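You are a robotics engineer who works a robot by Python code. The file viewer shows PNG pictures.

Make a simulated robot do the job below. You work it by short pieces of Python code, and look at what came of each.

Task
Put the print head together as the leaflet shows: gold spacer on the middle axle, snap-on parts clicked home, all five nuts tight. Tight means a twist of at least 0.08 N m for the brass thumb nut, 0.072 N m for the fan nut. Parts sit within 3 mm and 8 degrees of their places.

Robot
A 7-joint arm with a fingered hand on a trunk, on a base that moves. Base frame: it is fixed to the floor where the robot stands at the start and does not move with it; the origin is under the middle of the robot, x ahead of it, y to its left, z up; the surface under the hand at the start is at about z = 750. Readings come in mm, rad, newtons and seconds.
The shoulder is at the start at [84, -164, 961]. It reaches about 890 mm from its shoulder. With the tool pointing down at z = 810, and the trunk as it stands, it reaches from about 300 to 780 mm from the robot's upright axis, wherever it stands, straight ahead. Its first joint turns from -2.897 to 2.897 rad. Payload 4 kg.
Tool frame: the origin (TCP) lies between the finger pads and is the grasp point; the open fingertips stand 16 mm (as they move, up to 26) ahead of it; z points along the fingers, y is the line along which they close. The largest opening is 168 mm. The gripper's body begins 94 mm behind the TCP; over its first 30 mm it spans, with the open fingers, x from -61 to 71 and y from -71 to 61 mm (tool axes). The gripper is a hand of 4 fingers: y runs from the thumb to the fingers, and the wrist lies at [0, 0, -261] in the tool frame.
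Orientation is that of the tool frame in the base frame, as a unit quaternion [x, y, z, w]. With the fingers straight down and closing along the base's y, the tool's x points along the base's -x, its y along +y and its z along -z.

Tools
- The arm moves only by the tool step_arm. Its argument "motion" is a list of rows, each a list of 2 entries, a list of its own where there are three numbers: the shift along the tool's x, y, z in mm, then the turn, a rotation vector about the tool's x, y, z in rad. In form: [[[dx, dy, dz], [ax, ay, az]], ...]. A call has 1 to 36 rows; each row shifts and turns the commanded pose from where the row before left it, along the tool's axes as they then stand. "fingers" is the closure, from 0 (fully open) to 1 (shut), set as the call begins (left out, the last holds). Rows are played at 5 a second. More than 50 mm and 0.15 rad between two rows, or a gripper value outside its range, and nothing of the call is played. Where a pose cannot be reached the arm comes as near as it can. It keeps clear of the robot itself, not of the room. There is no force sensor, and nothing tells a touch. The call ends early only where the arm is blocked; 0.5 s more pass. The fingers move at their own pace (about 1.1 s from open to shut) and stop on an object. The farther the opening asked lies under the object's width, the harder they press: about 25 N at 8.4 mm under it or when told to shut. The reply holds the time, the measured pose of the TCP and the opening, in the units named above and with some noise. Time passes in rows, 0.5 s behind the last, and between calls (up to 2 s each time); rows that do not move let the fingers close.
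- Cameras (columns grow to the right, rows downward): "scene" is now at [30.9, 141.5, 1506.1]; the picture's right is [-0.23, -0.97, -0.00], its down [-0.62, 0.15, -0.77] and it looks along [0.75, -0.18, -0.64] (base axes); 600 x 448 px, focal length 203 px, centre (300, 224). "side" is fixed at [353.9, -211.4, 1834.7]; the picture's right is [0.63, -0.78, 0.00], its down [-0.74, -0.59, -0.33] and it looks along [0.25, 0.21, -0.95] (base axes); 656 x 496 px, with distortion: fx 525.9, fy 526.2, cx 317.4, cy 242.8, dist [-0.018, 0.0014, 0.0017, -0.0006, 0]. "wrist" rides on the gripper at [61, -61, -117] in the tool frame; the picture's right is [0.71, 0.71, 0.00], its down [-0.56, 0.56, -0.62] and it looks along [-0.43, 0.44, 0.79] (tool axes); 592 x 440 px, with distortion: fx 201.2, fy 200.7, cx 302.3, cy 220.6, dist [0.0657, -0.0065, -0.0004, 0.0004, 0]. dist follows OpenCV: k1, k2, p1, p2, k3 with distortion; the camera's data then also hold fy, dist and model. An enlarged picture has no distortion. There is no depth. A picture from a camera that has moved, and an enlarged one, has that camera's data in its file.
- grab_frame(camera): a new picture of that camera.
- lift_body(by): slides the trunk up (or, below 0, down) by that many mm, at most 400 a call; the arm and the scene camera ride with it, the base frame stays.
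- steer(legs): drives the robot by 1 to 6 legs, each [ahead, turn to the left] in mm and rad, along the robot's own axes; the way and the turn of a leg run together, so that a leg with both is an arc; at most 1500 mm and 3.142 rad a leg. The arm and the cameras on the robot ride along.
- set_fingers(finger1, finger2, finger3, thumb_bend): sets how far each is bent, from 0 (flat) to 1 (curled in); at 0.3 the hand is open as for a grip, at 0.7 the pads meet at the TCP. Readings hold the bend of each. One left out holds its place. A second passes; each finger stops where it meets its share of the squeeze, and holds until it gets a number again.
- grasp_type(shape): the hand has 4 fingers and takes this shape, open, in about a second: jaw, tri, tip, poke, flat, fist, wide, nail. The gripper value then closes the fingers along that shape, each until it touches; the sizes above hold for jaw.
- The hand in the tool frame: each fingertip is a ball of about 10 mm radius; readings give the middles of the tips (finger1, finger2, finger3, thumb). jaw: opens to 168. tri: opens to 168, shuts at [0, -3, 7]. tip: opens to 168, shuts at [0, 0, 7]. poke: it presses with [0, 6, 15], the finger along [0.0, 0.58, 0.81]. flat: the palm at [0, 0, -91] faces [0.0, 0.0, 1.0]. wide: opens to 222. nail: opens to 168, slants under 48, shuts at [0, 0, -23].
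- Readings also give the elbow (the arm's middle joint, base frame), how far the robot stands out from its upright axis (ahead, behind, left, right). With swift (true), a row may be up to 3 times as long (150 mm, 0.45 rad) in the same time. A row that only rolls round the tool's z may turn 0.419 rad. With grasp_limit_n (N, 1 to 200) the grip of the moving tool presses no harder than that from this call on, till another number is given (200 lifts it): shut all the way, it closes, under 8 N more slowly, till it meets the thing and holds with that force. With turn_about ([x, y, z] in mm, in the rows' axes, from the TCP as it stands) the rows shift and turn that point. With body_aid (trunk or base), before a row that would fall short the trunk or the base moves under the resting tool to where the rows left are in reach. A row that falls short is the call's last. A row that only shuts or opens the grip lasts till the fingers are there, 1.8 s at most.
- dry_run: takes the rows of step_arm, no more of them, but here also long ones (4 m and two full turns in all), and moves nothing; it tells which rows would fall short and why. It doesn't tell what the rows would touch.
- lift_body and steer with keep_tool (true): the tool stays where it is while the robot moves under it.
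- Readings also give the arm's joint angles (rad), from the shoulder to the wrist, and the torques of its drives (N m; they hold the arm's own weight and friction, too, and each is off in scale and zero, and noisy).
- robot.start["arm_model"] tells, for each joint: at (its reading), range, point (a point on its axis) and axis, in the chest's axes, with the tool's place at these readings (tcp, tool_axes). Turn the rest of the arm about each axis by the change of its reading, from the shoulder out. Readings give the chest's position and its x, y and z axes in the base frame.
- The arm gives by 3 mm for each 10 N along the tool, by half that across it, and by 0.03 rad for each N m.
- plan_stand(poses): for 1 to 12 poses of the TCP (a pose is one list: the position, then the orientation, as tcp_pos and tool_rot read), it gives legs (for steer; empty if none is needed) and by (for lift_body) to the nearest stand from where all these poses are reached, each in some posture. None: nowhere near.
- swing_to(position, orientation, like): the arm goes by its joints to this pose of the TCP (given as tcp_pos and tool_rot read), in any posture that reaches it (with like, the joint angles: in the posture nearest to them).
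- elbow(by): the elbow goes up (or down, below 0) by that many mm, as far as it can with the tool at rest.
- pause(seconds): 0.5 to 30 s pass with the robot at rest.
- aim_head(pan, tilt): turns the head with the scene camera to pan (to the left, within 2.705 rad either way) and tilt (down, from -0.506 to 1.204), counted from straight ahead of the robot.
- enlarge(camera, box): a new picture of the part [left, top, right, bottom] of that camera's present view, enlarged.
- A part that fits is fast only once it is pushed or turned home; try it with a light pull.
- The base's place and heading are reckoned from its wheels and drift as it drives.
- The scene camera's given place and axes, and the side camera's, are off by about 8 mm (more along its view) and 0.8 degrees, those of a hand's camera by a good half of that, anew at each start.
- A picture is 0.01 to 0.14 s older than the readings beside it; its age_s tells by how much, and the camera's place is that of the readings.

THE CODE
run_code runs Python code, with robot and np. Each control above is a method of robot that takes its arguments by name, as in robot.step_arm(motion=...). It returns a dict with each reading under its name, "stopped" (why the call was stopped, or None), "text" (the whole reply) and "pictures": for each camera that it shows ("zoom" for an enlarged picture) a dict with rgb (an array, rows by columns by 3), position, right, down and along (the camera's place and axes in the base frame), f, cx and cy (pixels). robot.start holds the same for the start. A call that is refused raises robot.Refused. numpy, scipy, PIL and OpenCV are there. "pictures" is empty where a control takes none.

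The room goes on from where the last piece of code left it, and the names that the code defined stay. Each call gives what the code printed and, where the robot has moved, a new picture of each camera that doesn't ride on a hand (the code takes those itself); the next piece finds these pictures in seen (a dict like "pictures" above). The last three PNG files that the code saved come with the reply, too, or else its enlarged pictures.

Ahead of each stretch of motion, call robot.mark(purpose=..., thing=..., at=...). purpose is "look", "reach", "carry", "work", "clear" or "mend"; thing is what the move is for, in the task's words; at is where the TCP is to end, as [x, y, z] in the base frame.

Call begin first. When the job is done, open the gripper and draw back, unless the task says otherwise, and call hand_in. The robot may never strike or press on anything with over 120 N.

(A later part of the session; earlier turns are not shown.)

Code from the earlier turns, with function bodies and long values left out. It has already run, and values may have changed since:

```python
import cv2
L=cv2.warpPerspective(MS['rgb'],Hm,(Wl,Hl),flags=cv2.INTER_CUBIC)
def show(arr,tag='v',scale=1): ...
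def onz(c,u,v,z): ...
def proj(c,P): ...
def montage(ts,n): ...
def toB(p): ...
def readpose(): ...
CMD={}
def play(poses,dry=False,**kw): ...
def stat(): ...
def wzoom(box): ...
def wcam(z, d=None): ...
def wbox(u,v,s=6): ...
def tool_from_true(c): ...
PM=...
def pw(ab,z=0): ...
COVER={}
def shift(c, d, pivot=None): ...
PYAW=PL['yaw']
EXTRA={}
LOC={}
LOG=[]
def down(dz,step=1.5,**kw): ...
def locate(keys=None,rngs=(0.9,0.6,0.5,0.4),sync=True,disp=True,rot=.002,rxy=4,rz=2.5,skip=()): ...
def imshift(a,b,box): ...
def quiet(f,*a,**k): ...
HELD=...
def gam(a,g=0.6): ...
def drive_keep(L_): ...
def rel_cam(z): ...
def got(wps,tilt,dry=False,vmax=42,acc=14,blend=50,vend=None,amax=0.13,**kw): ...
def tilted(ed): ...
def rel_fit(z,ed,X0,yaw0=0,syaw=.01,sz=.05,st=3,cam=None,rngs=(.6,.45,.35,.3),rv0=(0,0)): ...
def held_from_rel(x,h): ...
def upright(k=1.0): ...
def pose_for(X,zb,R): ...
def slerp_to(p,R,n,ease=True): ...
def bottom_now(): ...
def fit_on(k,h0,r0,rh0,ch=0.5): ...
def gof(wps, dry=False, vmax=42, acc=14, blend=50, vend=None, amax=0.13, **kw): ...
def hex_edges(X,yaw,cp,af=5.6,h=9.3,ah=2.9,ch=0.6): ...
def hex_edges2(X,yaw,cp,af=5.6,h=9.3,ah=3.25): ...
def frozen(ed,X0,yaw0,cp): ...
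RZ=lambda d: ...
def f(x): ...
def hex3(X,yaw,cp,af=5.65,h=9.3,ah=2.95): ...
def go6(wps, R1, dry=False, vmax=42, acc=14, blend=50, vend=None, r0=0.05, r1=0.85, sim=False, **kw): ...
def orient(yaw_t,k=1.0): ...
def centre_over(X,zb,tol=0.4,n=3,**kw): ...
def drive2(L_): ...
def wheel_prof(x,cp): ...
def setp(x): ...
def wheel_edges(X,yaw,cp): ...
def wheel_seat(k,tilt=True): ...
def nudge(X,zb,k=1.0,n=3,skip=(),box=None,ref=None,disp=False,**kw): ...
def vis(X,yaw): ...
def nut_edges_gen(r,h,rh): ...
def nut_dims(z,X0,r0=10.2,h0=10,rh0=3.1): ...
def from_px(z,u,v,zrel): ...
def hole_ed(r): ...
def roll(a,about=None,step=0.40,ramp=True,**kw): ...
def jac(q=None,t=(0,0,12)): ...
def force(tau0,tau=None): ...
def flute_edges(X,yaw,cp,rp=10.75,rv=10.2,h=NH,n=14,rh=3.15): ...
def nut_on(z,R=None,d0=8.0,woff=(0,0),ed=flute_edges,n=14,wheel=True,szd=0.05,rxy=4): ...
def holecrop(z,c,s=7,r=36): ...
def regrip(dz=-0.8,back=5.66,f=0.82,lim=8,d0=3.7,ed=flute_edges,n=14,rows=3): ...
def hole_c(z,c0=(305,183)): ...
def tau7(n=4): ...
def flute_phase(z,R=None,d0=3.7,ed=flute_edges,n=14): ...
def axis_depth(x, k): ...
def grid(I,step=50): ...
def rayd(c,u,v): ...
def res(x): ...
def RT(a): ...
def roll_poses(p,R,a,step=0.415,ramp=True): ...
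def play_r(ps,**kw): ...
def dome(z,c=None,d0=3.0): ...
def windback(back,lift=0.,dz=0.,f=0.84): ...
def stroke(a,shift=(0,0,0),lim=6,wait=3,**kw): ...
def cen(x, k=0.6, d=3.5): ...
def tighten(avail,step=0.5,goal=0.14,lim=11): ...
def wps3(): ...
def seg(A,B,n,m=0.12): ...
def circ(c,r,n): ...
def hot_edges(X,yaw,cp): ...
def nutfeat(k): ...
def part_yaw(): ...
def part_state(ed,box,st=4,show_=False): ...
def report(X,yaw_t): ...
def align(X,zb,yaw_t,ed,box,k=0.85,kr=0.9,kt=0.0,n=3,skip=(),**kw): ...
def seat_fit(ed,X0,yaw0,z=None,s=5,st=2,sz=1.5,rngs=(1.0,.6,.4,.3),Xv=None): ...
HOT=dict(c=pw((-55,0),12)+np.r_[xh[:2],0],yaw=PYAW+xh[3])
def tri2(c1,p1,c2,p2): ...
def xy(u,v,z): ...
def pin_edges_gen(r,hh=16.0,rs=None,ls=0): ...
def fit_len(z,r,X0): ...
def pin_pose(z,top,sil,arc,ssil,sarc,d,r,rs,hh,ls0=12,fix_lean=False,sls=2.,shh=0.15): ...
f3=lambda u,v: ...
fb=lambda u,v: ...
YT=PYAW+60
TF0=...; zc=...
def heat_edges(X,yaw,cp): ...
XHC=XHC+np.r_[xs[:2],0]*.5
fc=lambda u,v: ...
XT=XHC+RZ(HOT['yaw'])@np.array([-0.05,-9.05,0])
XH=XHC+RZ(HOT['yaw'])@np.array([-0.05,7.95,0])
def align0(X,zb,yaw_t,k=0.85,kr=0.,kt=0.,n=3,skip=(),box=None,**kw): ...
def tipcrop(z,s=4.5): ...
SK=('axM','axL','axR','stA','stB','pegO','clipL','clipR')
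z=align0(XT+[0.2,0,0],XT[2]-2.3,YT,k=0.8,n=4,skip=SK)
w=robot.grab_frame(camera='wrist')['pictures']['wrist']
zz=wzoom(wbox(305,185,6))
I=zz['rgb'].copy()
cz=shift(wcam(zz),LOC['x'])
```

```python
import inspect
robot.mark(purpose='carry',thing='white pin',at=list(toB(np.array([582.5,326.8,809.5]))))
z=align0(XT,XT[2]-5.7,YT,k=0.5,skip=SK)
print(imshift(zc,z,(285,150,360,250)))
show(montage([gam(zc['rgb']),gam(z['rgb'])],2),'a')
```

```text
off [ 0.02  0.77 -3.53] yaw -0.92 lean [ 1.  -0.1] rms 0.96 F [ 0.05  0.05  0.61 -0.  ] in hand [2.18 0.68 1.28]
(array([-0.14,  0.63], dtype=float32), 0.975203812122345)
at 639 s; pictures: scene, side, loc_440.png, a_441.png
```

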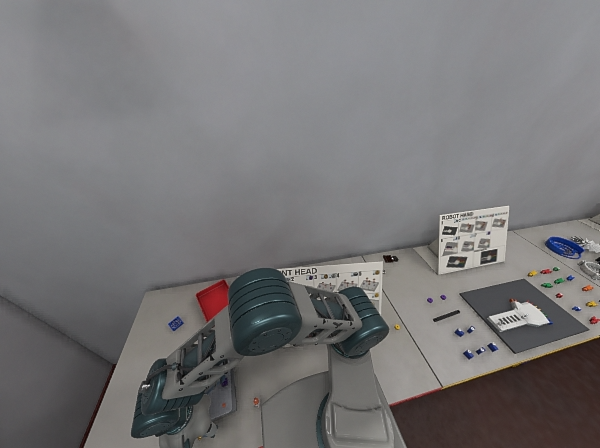

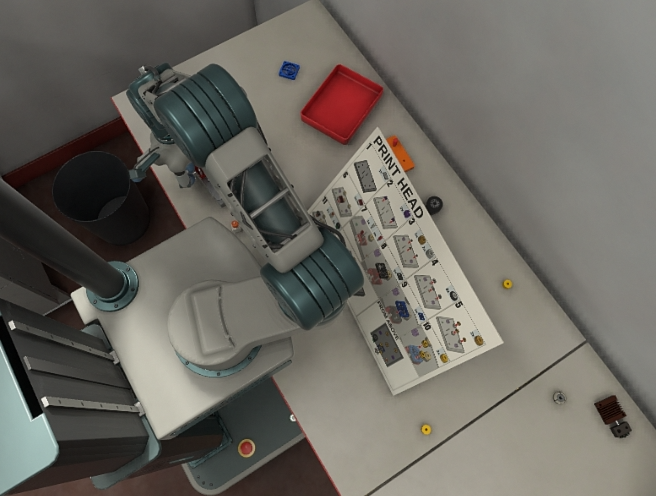

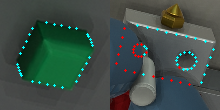

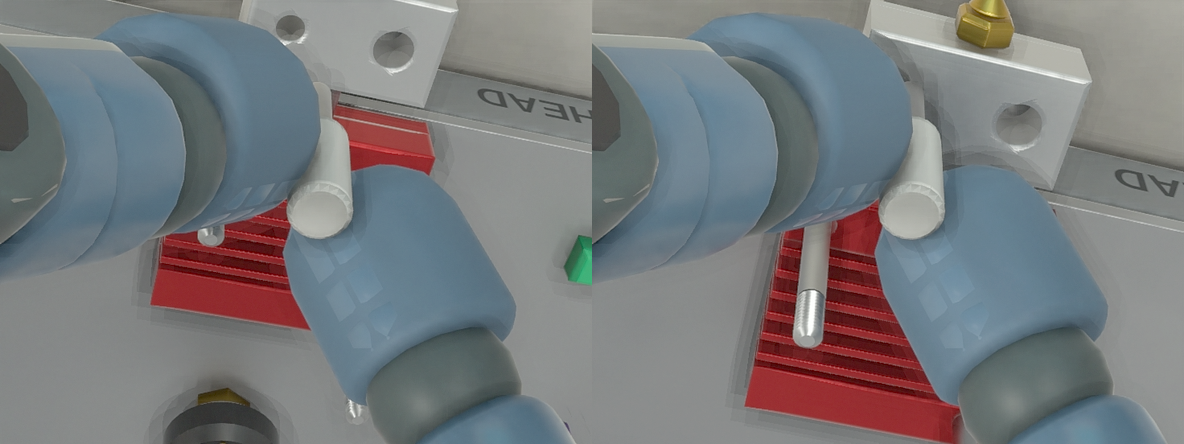

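```python
print(readpose()[0],LOC['p'],CMD['p'],LOC['x'])
for l in LOG[-6:]:
    print(l['tcp'],np.array(l['true']['position'])-np.array(l['cam']['position']),l['n'])
z=wzoom(wbox(305,195,6)); 
im=cv2.resize(gam(z['rgb'])[60:330,180:480],None,fx=3,fy=3,interpolation=cv2.INTER_CUBIC); show(im,'b')
```

```text
[584.53 327.43 814.88] [582.62 327.31 816.5 ] [582.34 326.74 814.35] [ 0.61  2.75  3.84 -0.    0.02 -0.01]
[586.2 330.2 824.5] [ 0.11 -3.42  3.95] 3
[584.8 329.3 821.3] [ 0.03 -3.19  3.18] 3
[583.3 330.2 820.5] [ 0.53 -2.88  5.13] 3
[583.3 330.2 820.5] [ 0.24 -2.71  4.86] 2
[584.1 330.  818.6] [ 0.31 -1.88  4.65] 2
[584.5 331.2 815.7] [ 2.87 -0.68  7.85] 2
at 639 s; pictures: b_442.png
```

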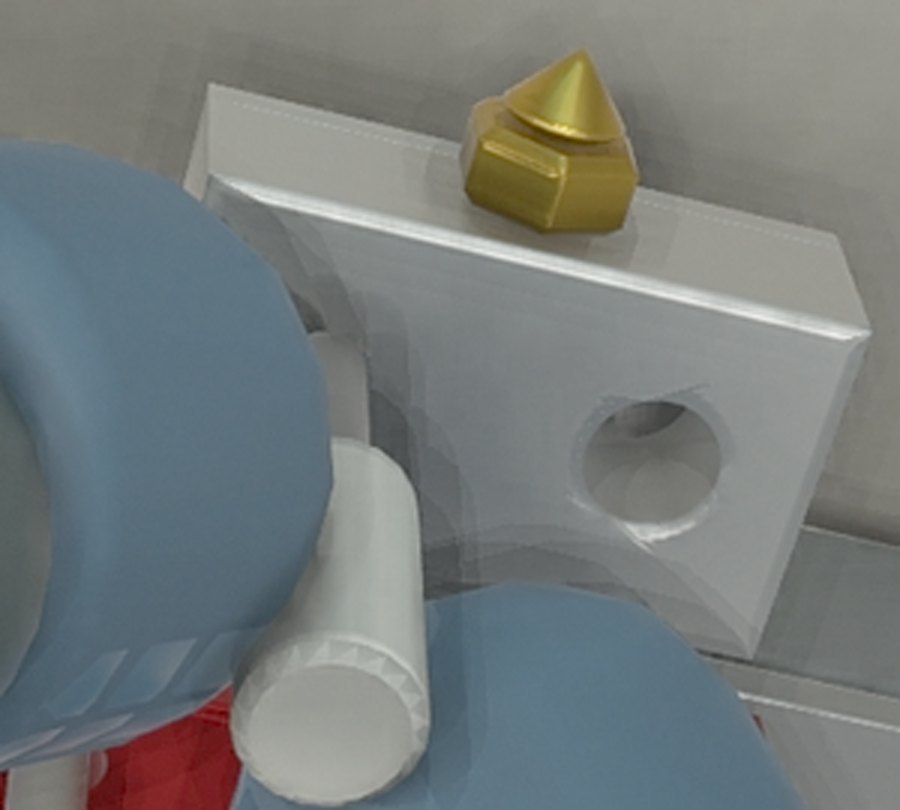

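```python
down(4.0,step=1.4)
print('F',force(TF0).round(2),readpose()[0])
z=wzoom(wbox(300,210,6)); print(imshift(zc,z,(285,150,360,250)))
z=wzoom(wbox(305,195,6)); 
im=cv2.resize(gam(z['rgb'])[60:330,180:480],None,fx=3,fy=3,interpolation=cv2.INTER_CUBIC); show(im,'b')
```

```text
t 639.7 read-cmd [ 1.99 -0.61  2.42] [ 0.3 -0.3 -0.4] cmd [582.34 326.74 810.35] 45.9 w 1.8 tips [-0.1, 11.2, 5.8] [0.1, -10.4, 7.1] 
 q [0.281, -1.984, 0.726, 1.728, -0.028, 0.689, 0.59] tau [-0.61, -0.24, -11.8, -3.25, -0.15, -0.15, 0.03] chest z 1100.5
F [ 0.46 -0.3   5.06  0.01] [584.33 326.13 812.78]
(array([-2.45,  3.07], dtype=float32), 0.9546562433242798)
at 640 s; pictures: scene, side, b_443.png
```

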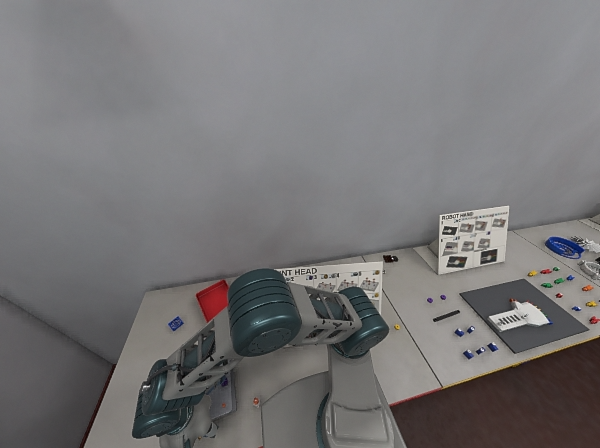

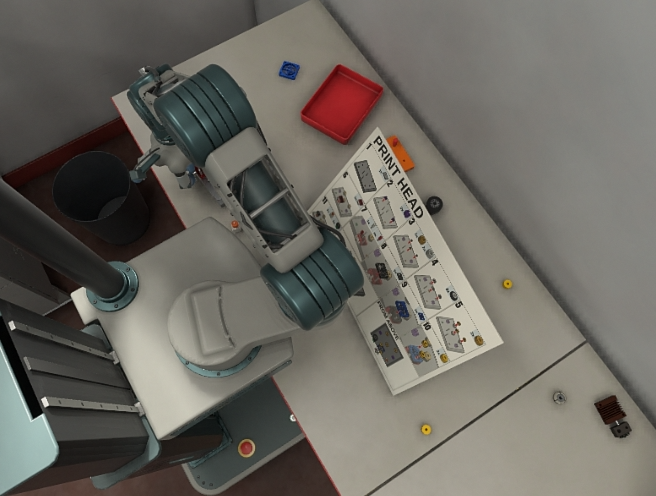

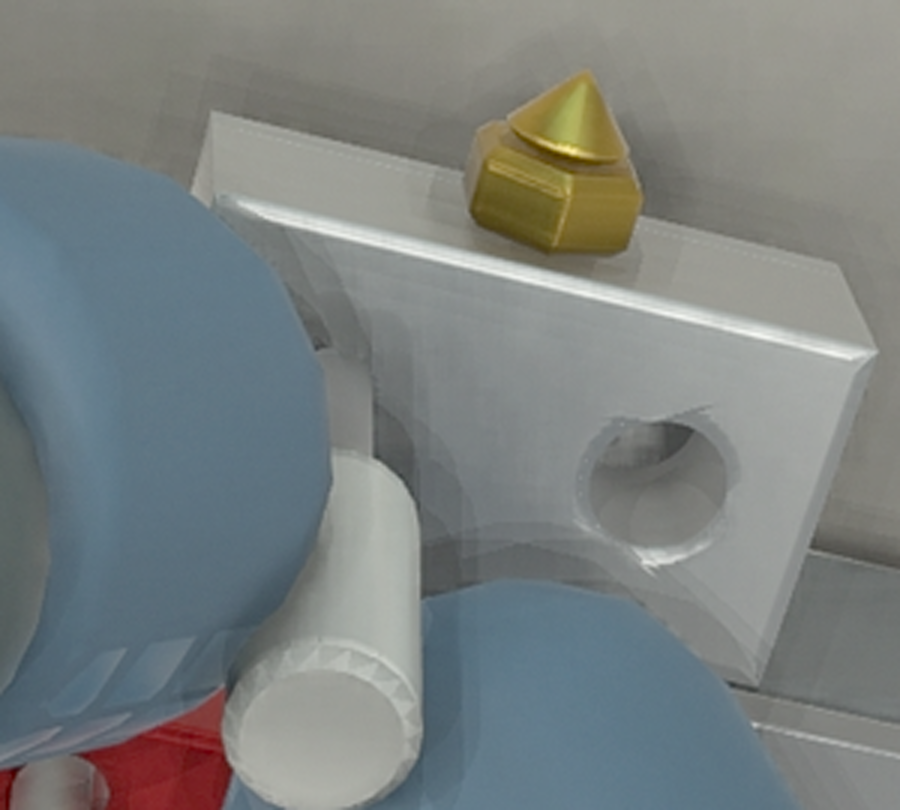

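```python
w=robot.grab_frame(camera='wrist')['pictures']['wrist']; show(cv2.resize(gam(w['rgb']),None,fx=2,fy=2,interpolation=cv2.INTER_CUBIC),'w')
locate(sync=False,skip=('axM','axL','axR','stB','pegO'))
print((bottom_now()-XT).round(2), 'top over plate',(LOC['p']+LOC['R']@HELD['top'])[2]-773.8)
show(cv2.resize(L[560:1000,400:900],None,fx=2.5,fy=2.5,interpolation=cv2.INTER_CUBIC),'l')
print(EXTRA.keys(),COVER,PM)
```

```text
sight [583.4  326.75 811.52] yaw 45.74 tilt [-1.25  0.34] | -cmd [1.06 0.   1.16] -0.18 | -read [-0.92  0.61 -1.26] 
   fix [ 0.12 -0.36 -1.    0.07  0.11  0.14] sd [0.43 0.37 0.62] {'stA': 18, 'pegG': 30, 'heat': 23} rms 0.84
[ 1.48  0.35 -8.53] top over plate 36.478020798450416
dict_keys(['clipR', 'clipL', 'nutM', 'nutL', 'nutR', 'heat']) {'axL': 20.5, 'axR': 20.5, 'axM': 20.5} {'axM': [0, 0], 'axL': [40, 45], 'axR': [40, -45], 'stA': [-39, 16], 'stB': [-71, -16], 'pegL': [-3, 68], 'pegR': [-3, -68], 'pegG': [-55, 62], 'pegO': [-57, -63]}
at 640 s; pictures: w_444.png, loc_445.png, l_446.png
```

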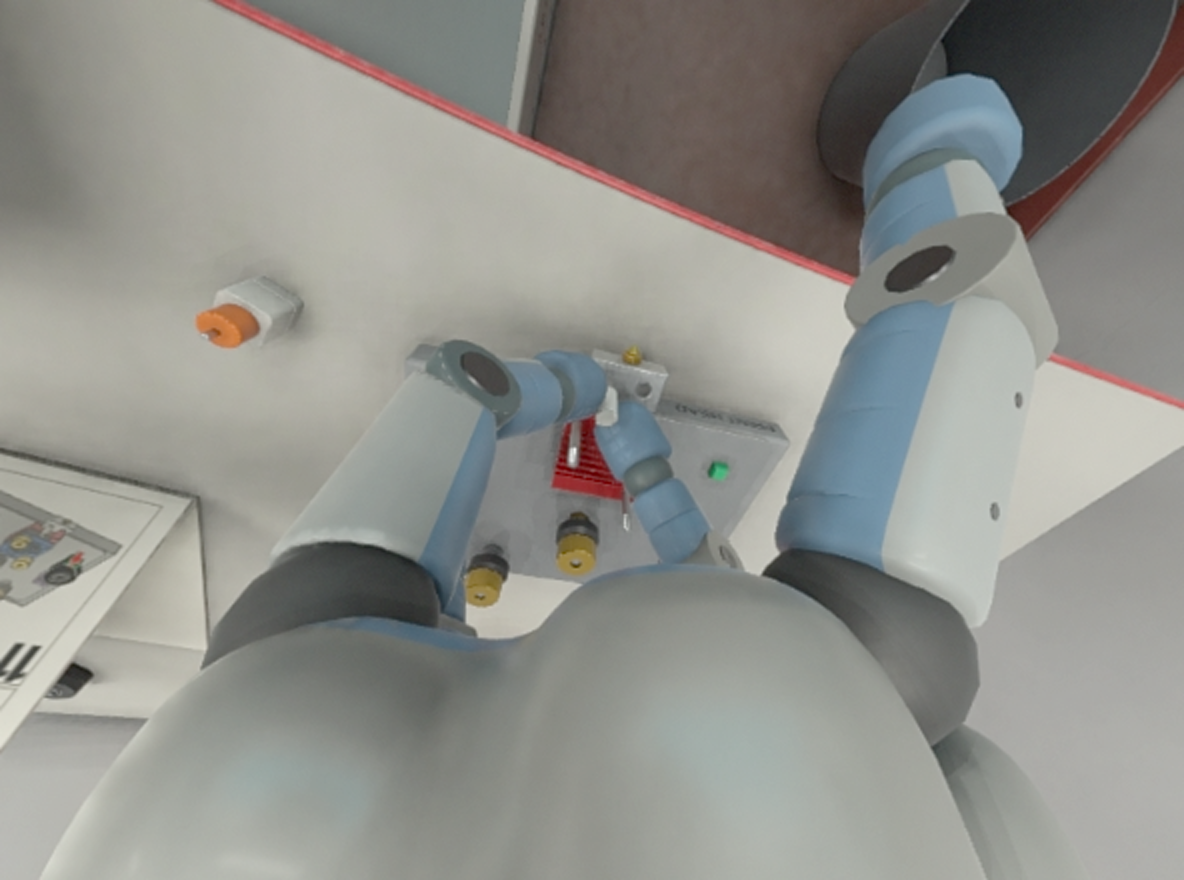

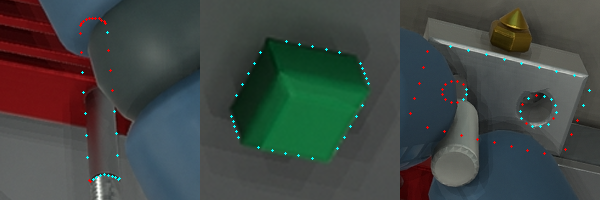

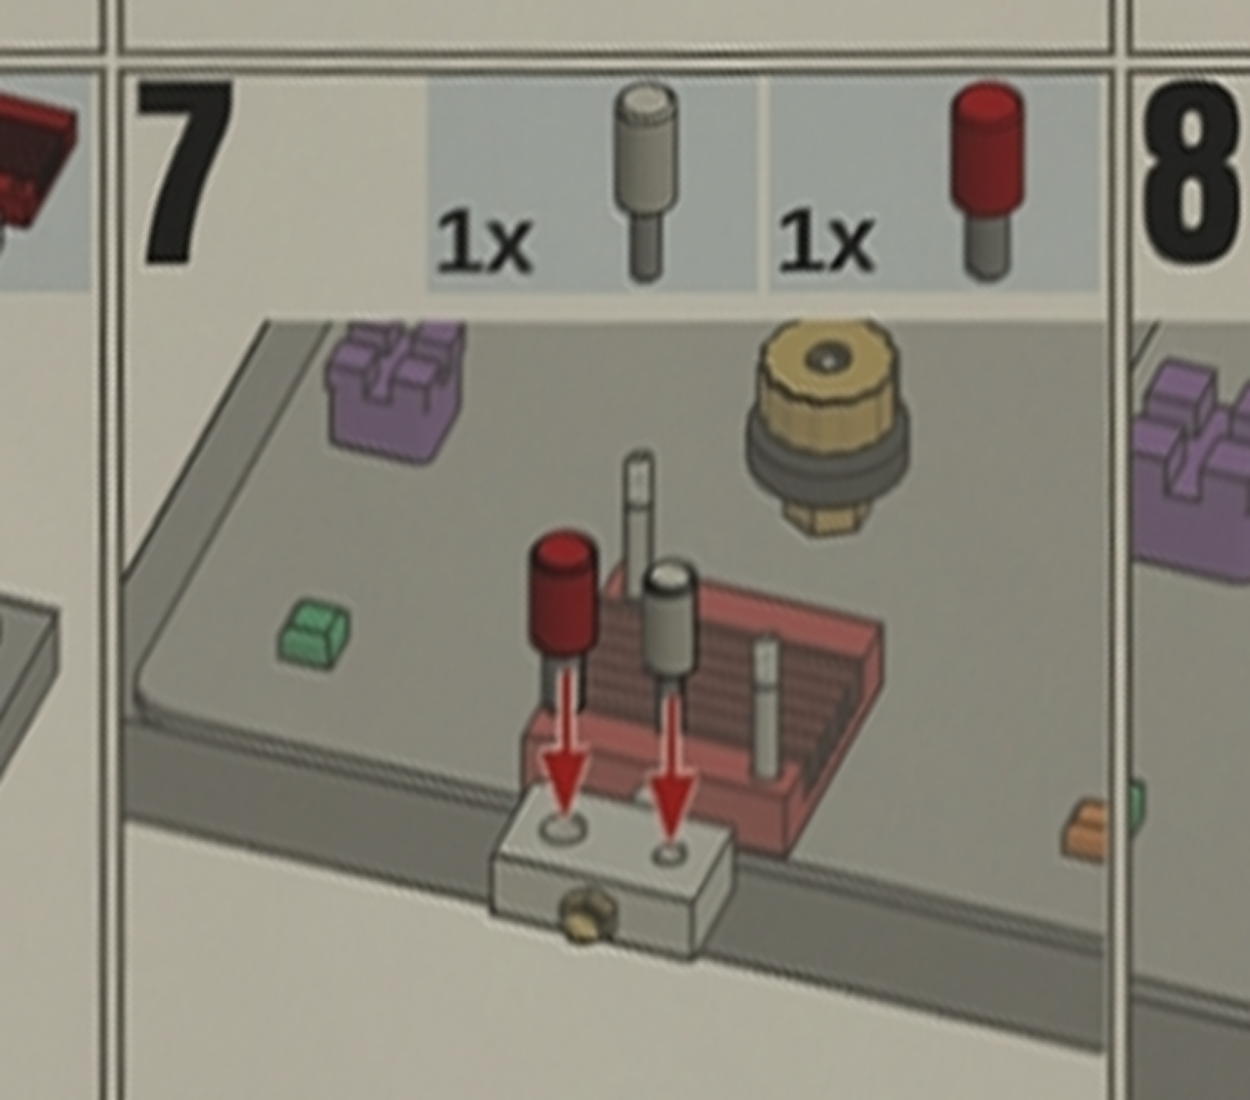

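```python
z=wzoom(wbox(305,195,6)); c=rel_cam(z); R=CMD['R']; top=R@HELD['top']; ax=R@HELD['axis']
S=3; im=cv2.resize(gam(z['rgb'])[60:330,180:480],None,fx=S,fy=S,interpolation=cv2.INTER_CUBIC).copy()
def dr(P,col):
    for u,v in proj(c,P): cv2.circle(im,(int((u-180+.5)*S),int((v-60+.5)*S)),1,col,-1)
th=np.linspace(0,2*np.pi,40); ring=np.c_[np.cos(th),np.sin(th),0*th]
dr(top+ring*3.3,(255,0,0)); dr(top-ax*18+ring*4,(255,0,0))
for h,col in ((21,(0,255,0)),(24,(0,0,255)),(27,(255,255,0)),(30,(255,0,255)),(33,(0,255,255))): dr(top-ax*h+ring*2,col)
show(im,'b')
show(cv2.resize(L[560:1000,840:1290],None,fx=2.5,fy=2.5,interpolation=cv2.INTER_CUBIC),'l')
show(cv2.resize(L[560:1000,1250:2100],None,fx=2,fy=2,interpolation=cv2.INTER_CUBIC),'l')
```

```text
at 640 s; pictures: b_447.png, l_448.png, l_449.png
```

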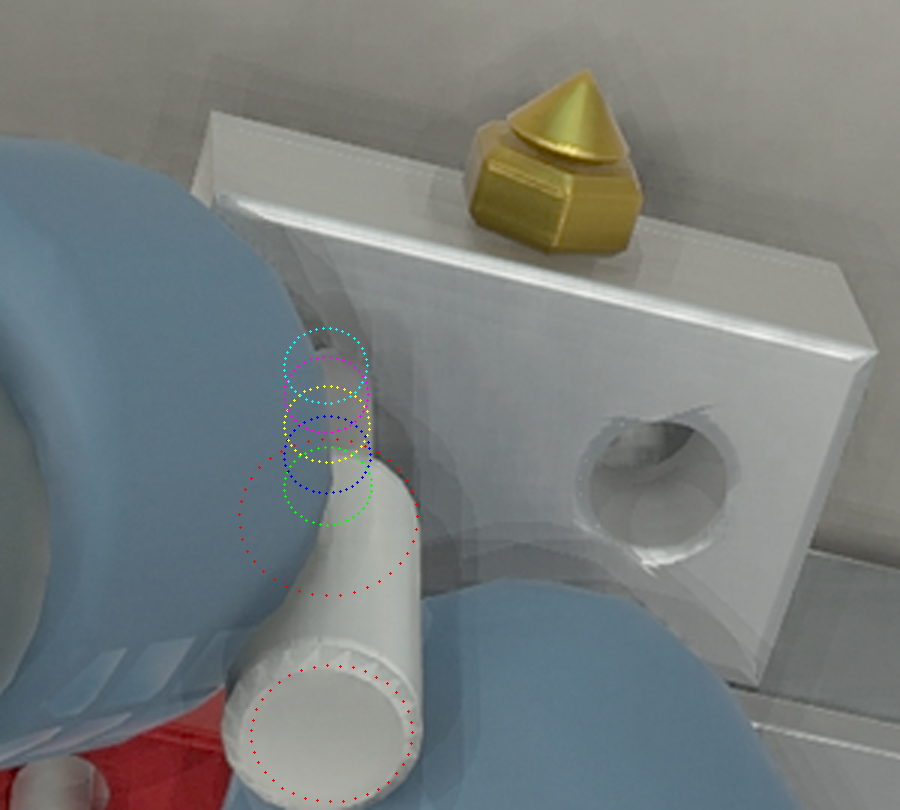

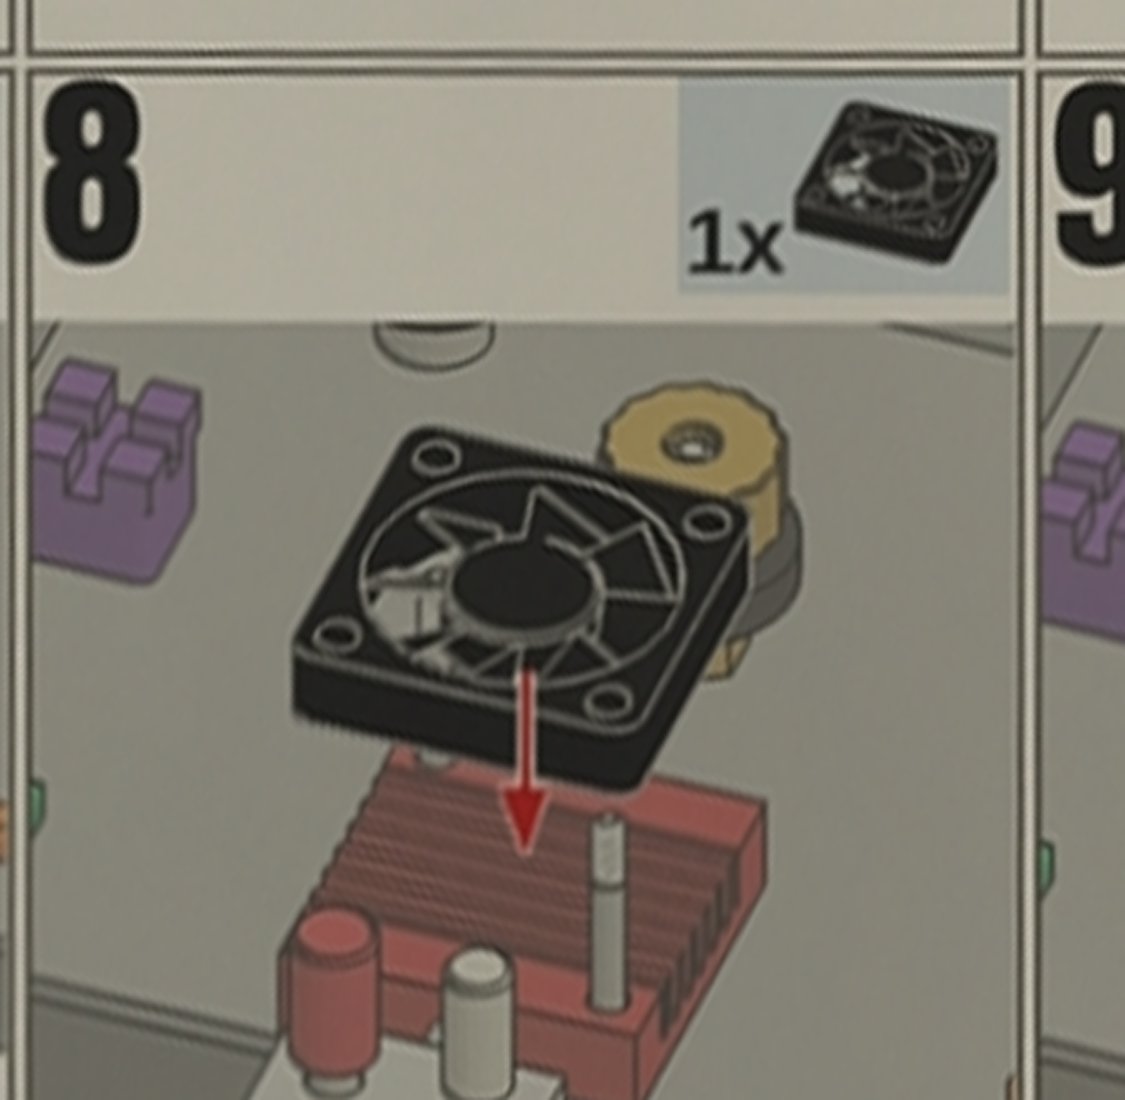

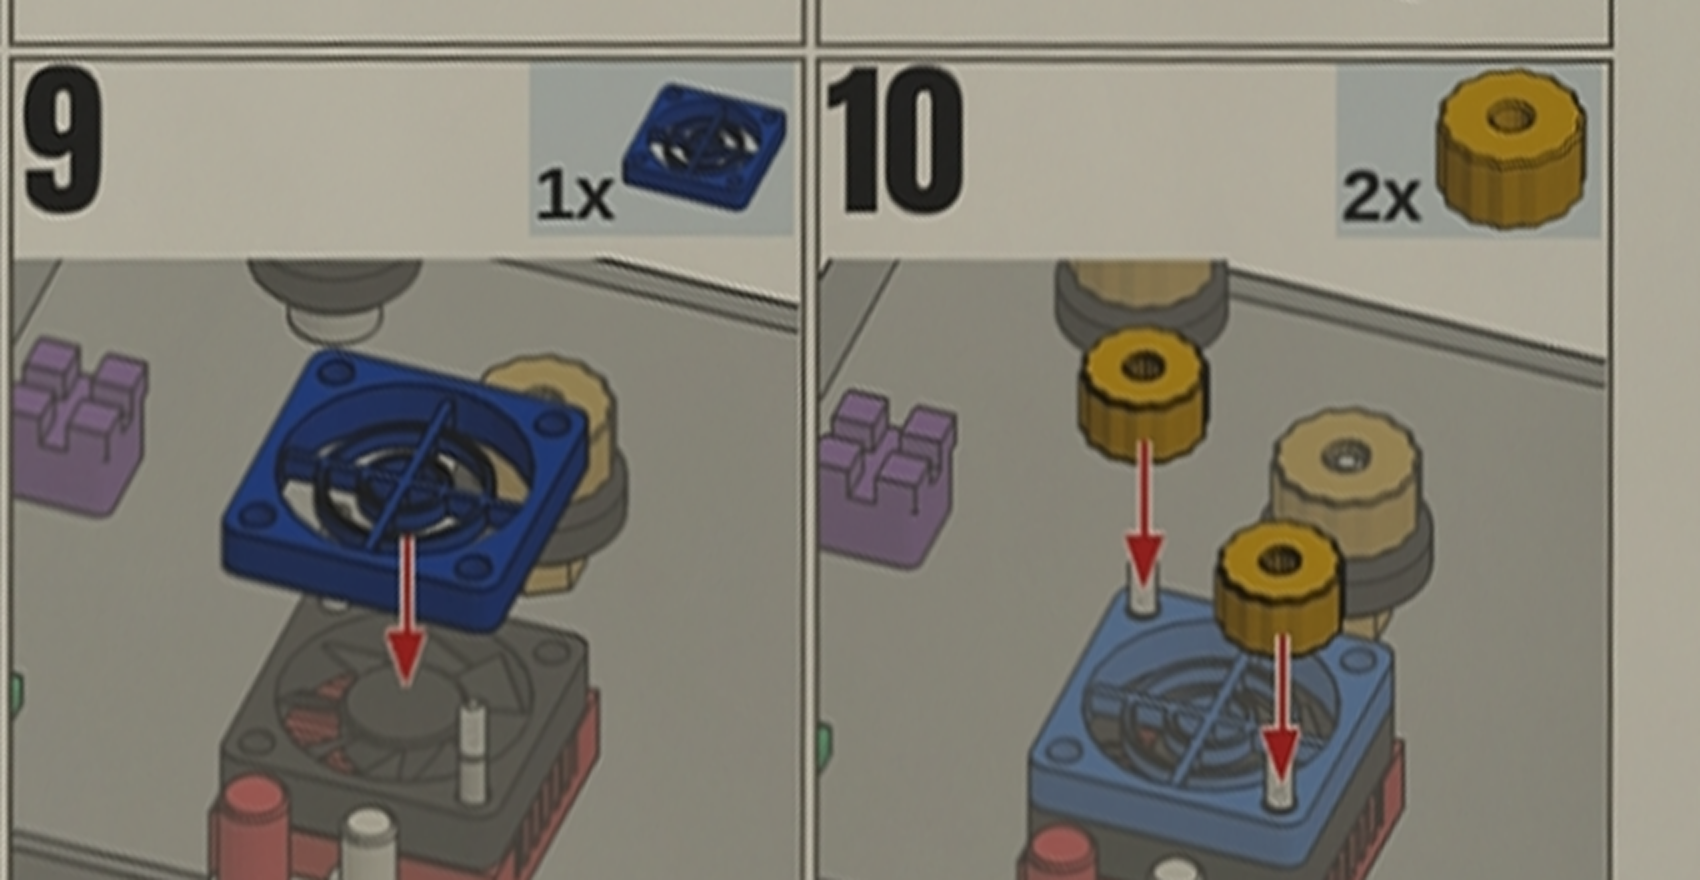

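```python
print(HOT,XHC)
zz=shift(wcam(z),LOC['x'])
im=cv2.resize(gam(z['rgb'])[60:330,180:480],None,fx=S,fy=S,interpolation=cv2.INTER_CUBIC).copy()
def dr2(cam,P,col):
    for u,v in proj(cam,P): cv2.circle(im,(int((u-180+.5)*S),int((v-60+.5)*S)),2,col,-1)
P,_,M=EXTRA['heat'][1](zz['position']); dr2(zz,P,(255,0,0)); show(im,'b')
def pix(u,v): return (u/S-.5+180,v/S-.5+60)
for zt in (785.8,783,780,777):
    A=onz(zz,*pix(215,197),zt); B=onz(zz,*pix(877,353),zt); C=onz(zz,*pix(762,685),zt); H=onz(zz,*pix(655,492),zt)
    print(zt,np.linalg.norm(A-B).round(2),np.linalg.norm(C-B).round(2),[ (RZ(-PYAW)@(X-pw((0,0),0)))[:2].round(1) for X in (A,B,C,H)])
print((RZ(-PYAW)@(XT-pw((0,0),0))),(RZ(-PYAW)@(XH-pw((0,0),0))))
```

```text
{'c': array([621.04, 327.95, 785.81]), 'yaw': np.float64(-14.174203558375218)} [583.18 337.39 785.81]
785.8 31.1 18.23 [array([-104. ,  -15.9]), array([-104.1,   15.2]), array([-85.9,  15.9]), array([-94.7,   7.6])]
783 31.68 18.57 [array([-102.7,  -15.7]), array([-102.9,   16. ]), array([-84.3,  16.8]), array([-93.3,   8.3])]
780 32.31 18.94 [array([-101.4,  -15.4]), array([-101.5,   16.9]), array([-82.6,  17.7]), array([-91.8,   9. ])]
777 32.93 19.3 [array([-100.1,  -15.1]), array([-100.2,   17.9]), array([-80.9,  18.6]), array([-90.3,   9.8])]
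[-94.33  -8.49  12.  ] [-94.3    8.51  12.  ]
at 640 s; pictures: b_450.png
```

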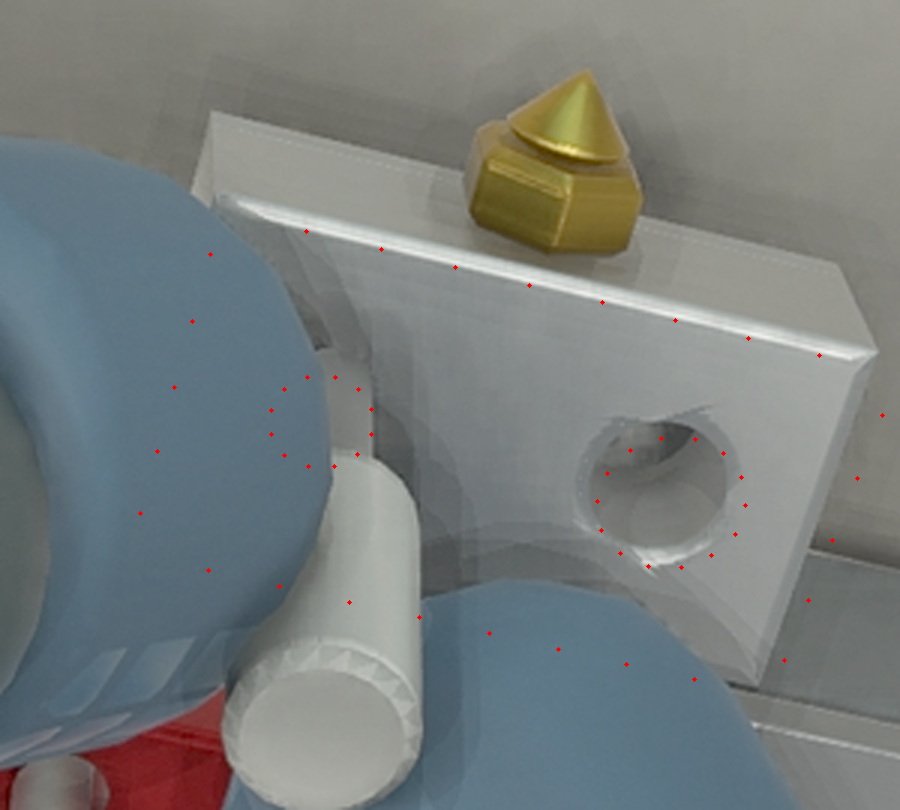

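```python
from scipy.optimize import least_squares
zc_=wcam(z)
# hand-picked points on heater (crop px) -> model (a,b,z) in plate coordinates
def hp(a,b,h): return pw((a,b),h)
obs=[((877,353),hp(-103.3,16.1,11.5)),((212,200),hp(-103.3,-16,11.5)),((762,685),hp(-85.3,16.1,11.5)),((655,492),XH),((212,111),hp(-103.3,-16,0.2)),((838,263),hp(-103.3,16.1,0.2))]
def res(x): 
    cam=shift(zc_,np.r_[x,0,0,0]); return np.concatenate([proj(cam,P)-np.array(pix(*uv)) for uv,P in obs])
s=least_squares(res,[0,0,0.]); print(s.x,s.fun.round(1))
zz=shift(zc_,np.r_[s.x,0,0,0])
im=cv2.resize(gam(z['rgb'])[60:330,180:480],None,fx=S,fy=S,interpolation=cv2.INTER_CUBIC).copy()
P,_,M=EXTRA['heat'][1](zz['position']); dr2(zz,P,(255,0,0)); show(im,'b')
p_,R_=tool_from_true(zz) if False else (None,None)
pT=LOC['p']-LOC['x'][:3]+s.x; print('tcp',pT,'top',pT+LOC['R']@HELD['top'],'bottom-XT',pT+LOC['R']@(HELD['top']-HELD['axis']*33)-XT)
show(cv2.resize(gam(z['rgb'],0.7)[150:240,255:325] if False else gam(z['rgb'])[150:240,255:325],None,fx=11,fy=11,interpolation=cv2.INTER_CUBIC),'c')
```

```text
[-1.69  0.05  2.3 ] [-0.7  3.2 -0.6  1.4 -3.6 -2.1  2.5  1.3  0.4 -2.2  2.  -1.9]
tcp [581.59 327.16 814.81] top [580.49 329.17 813.57] bottom-XT [-0.33  0.76 -5.23]
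at 640 s; pictures: b_451.png, c_452.png
```

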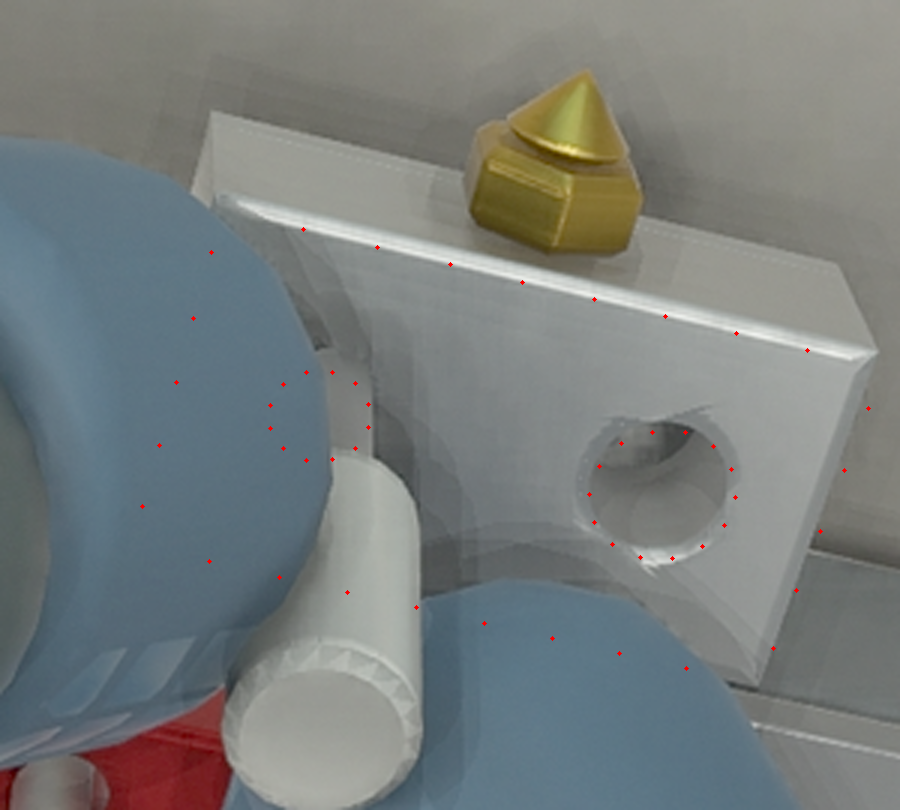

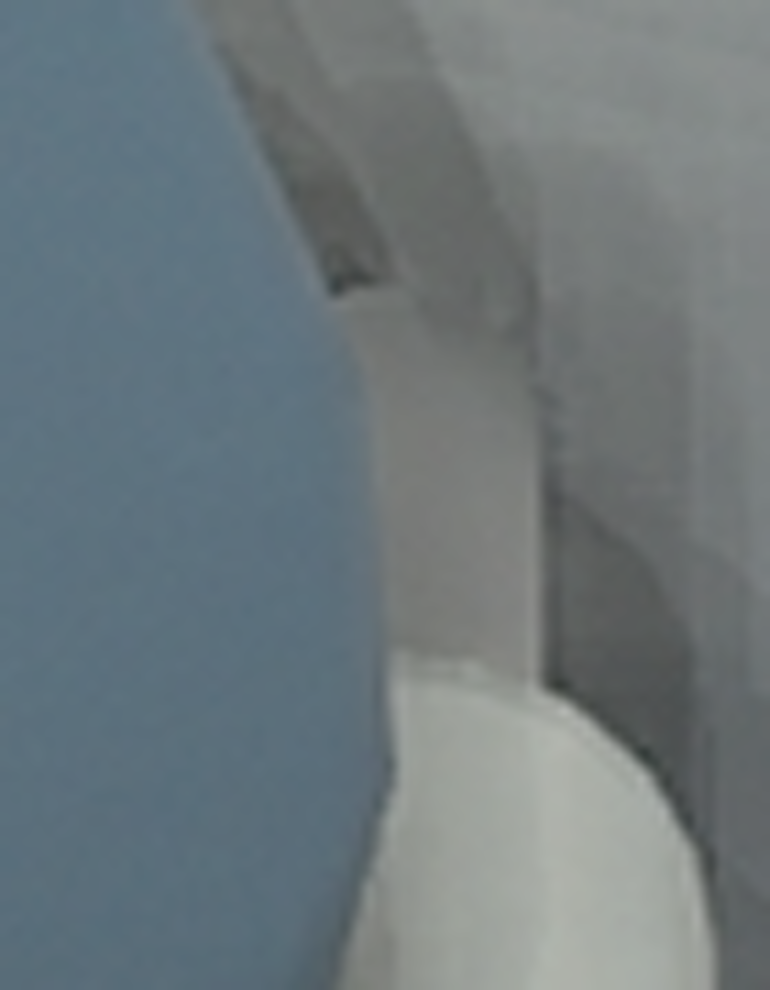

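```python
robot.mark(purpose='carry',thing='white pin',at=list(toB(np.array([582.5,326.8,806.5]))))
R=CMD['R']; d=R@(-0.5*np.array([.707,.707,0])+1.5*np.array([-.707,.707,0])); print(d)
p=CMD['p'].copy()
play([(p+[0,0,1.6],R),(p+[0,0,2.6]+d*.5,R),(p+[0,0,2.6]+d,R)]); stat()
def crop3():
    z=wzoom(wbox(305,195,6)); return z,cv2.resize(gam(z['rgb'])[60:330,180:480],None,fx=3,fy=3,interpolation=cv2.INTER_CUBIC).copy()
zprev=z
z,im=crop3(); show(im,'b'); print('F',force(TF0).round(2),readpose()[0])
print('heater shift',imshift(zprev,z,(360,150,470,260))[0]*3,'pin shift',imshift(zprev,z,(262,275,318,325))[0]*3)
```

```text
[ 1.51 -0.48 -0.04]
t 640.8 read-cmd [ 0.68 -0.64  2.16] [ 0.34 -0.2  -0.25] cmd [583.85 326.26 812.92] 45.9 w 0.0 tips [0.1, 11.6, 6.7] [-0.4, -10.2, 7.7] 
 q [0.283, -1.984, 0.721, 1.733, -0.028, 0.691, 0.588] tau [-0.45, -0.05, -13.13, -4.29, -0.07, 0.07, 0.03] chest z 1100.4
F [0.16 0.21 0.49 0.01] [584.53 325.63 815.08]
heater shift [ 20.6 -16.9] pin shift [17.54  2.13]
at 641 s; pictures: scene, side, b_453.png
```

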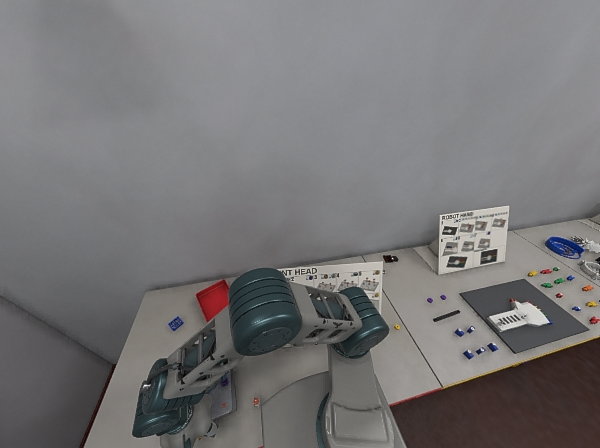

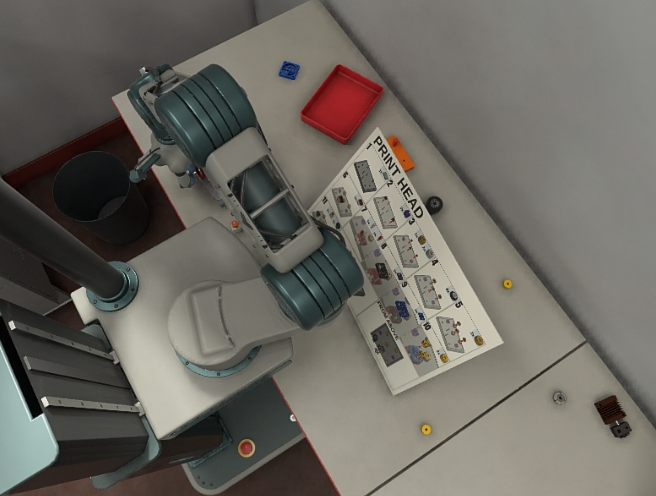

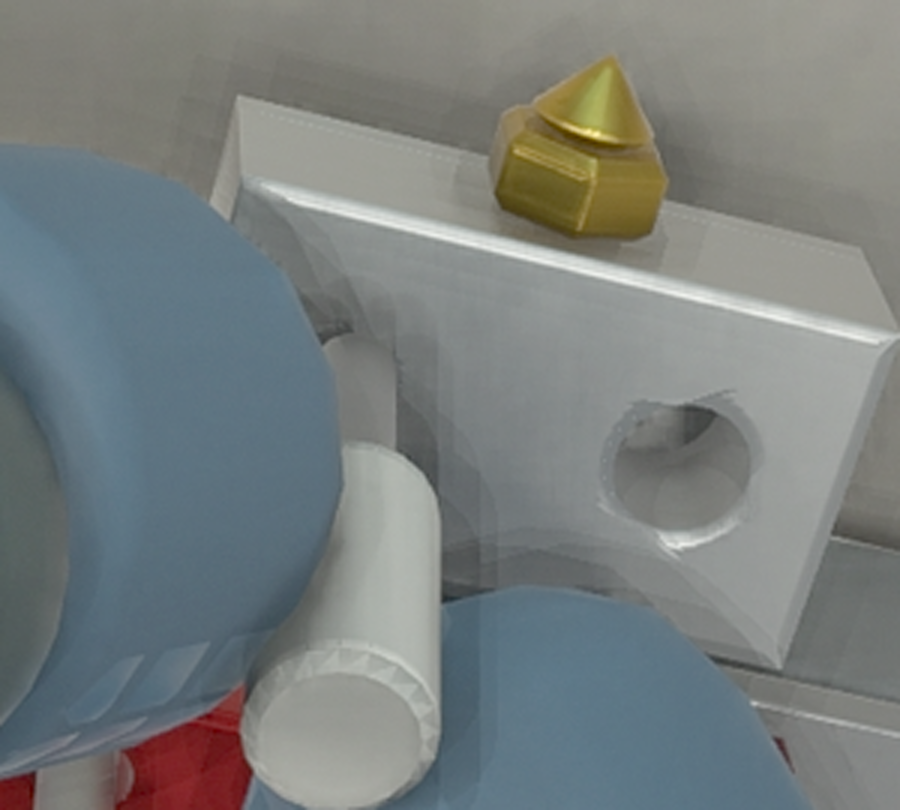

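```python
R=CMD['R']; d=R@(-0.56*np.array([.707,.707,0])+1.4*np.array([-.707,.707,0])); print(d)
p=CMD['p'].copy()
play([(p+[0,0,1.5],R),(p+[0,0,2.0]+d*.4,R),(p+[0,0,2.0]+d,R)]); stat()
zprev=z
z,im=crop3(); show(im,'b'); print('F',force(TF0).round(2),readpose()[0])
print('heater shift',imshift(zprev,z,(360,150,470,260))[0]*3,'pin shift',imshift(zprev,z,(266,275,324,325))[0]*3)
```

```text
[ 1.41 -0.54 -0.04]
t 641.7 read-cmd [ 2.47 -0.39  0.29] [ 0.19 -0.26 -0.25] cmd [585.26 325.73 814.88] 45.9 w 0.0 tips [0.1, 11.6, 6.7] [-0.4, -10.2, 7.7] 
 q [0.283, -1.979, 0.717, 1.73, -0.028, 0.696, 0.585] tau [-0.16, -0.06, -13.79, -4.3, -0.07, 0.08, -0.01] chest z 1100.4
F [ 0.06  0.49 -0.8  -0.03] [587.73 325.33 815.18]
heater shift [-4.68 -7.  ] pin shift [ 8.43 -7.73]
at 642 s; pictures: scene, side, b_454.png
```

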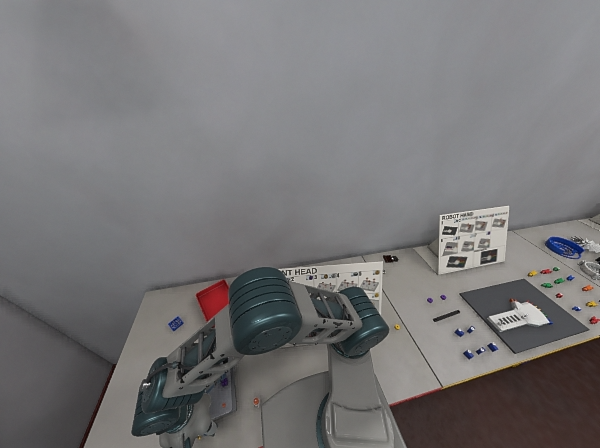

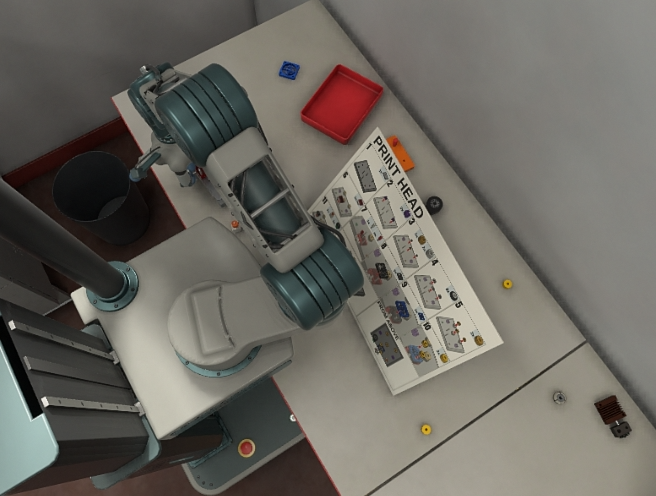

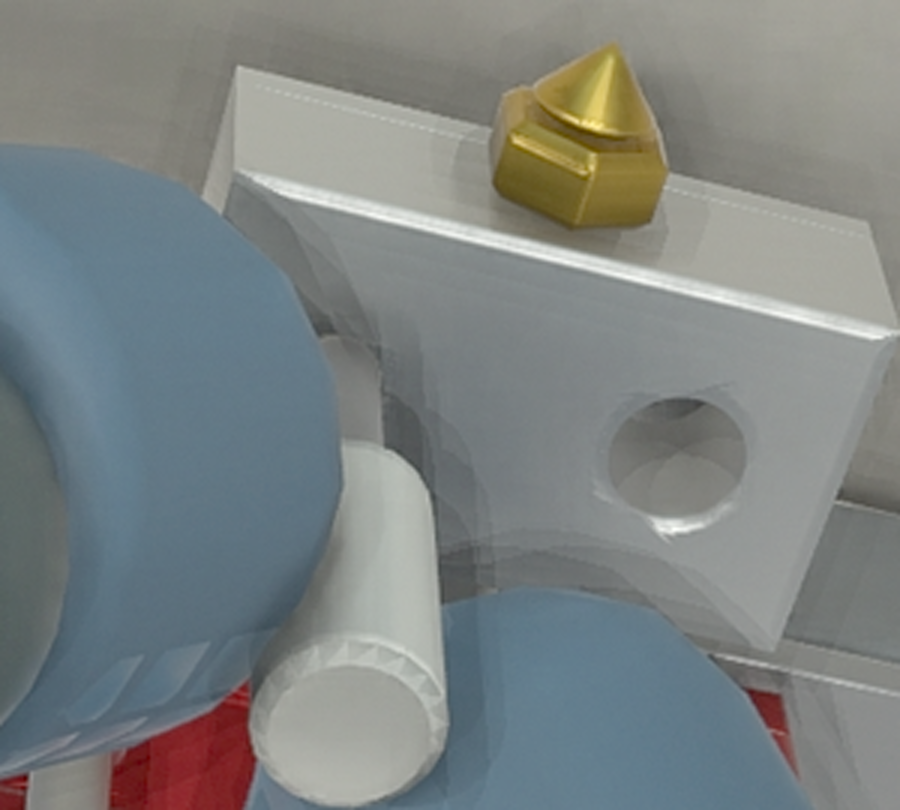

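```python
locate(sync=False,skip=('axM','axL','axR','stB','pegO','heat'))
print((bottom_now()-XT).round(2), 'top over plate',(LOC['p']+LOC['R']@HELD['top'])[2]-773.8)
zz=shift(wcam(z),LOC['x'])
im=cv2.resize(gam(z['rgb']),None,fx=2.5,fy=2.5,interpolation=cv2.INTER_CUBIC).copy()
def drz(cam,P,col,S=2.5,o=(0,0)):
    for u,v in proj(cam,P): cv2.circle(im,(int((u-o[0]+.5)*S),int((v-o[1]+.5)*S)),2,col,-1)
P,_,M=EXTRA['heat'][1](zz['position']); drz(zz,P,(255,0,0))
drz(zz,np.array([pw((-103.2,b),0) for b in np.linspace(-16,16,9)]),(0,0,255))
show(im,'b')
show(cv2.resize(gam(z['rgb'])[150:240,260:330],None,fx=11,fy=11,interpolation=cv2.INTER_CUBIC),'c')
```

```text
sight [584.27 325.62 814.27] yaw 45.76 tilt [-0.36  0.05] | -cmd [-0.99 -0.11 -0.61] -0.16 | -read [-3.46  0.29 -0.91] 
   fix [-4.42 -0.72 -1.72 -0.08 -0.81  0.25] sd [0.75 0.8  0.55] {'stA': 11, 'pegG': 30, 'clipL': 9} rms 0.77
[ 2.87 -0.95 -5.8 ] top over plate 39.19954343935672
at 642 s; pictures: loc_455.png, b_456.png, c_457.png
```

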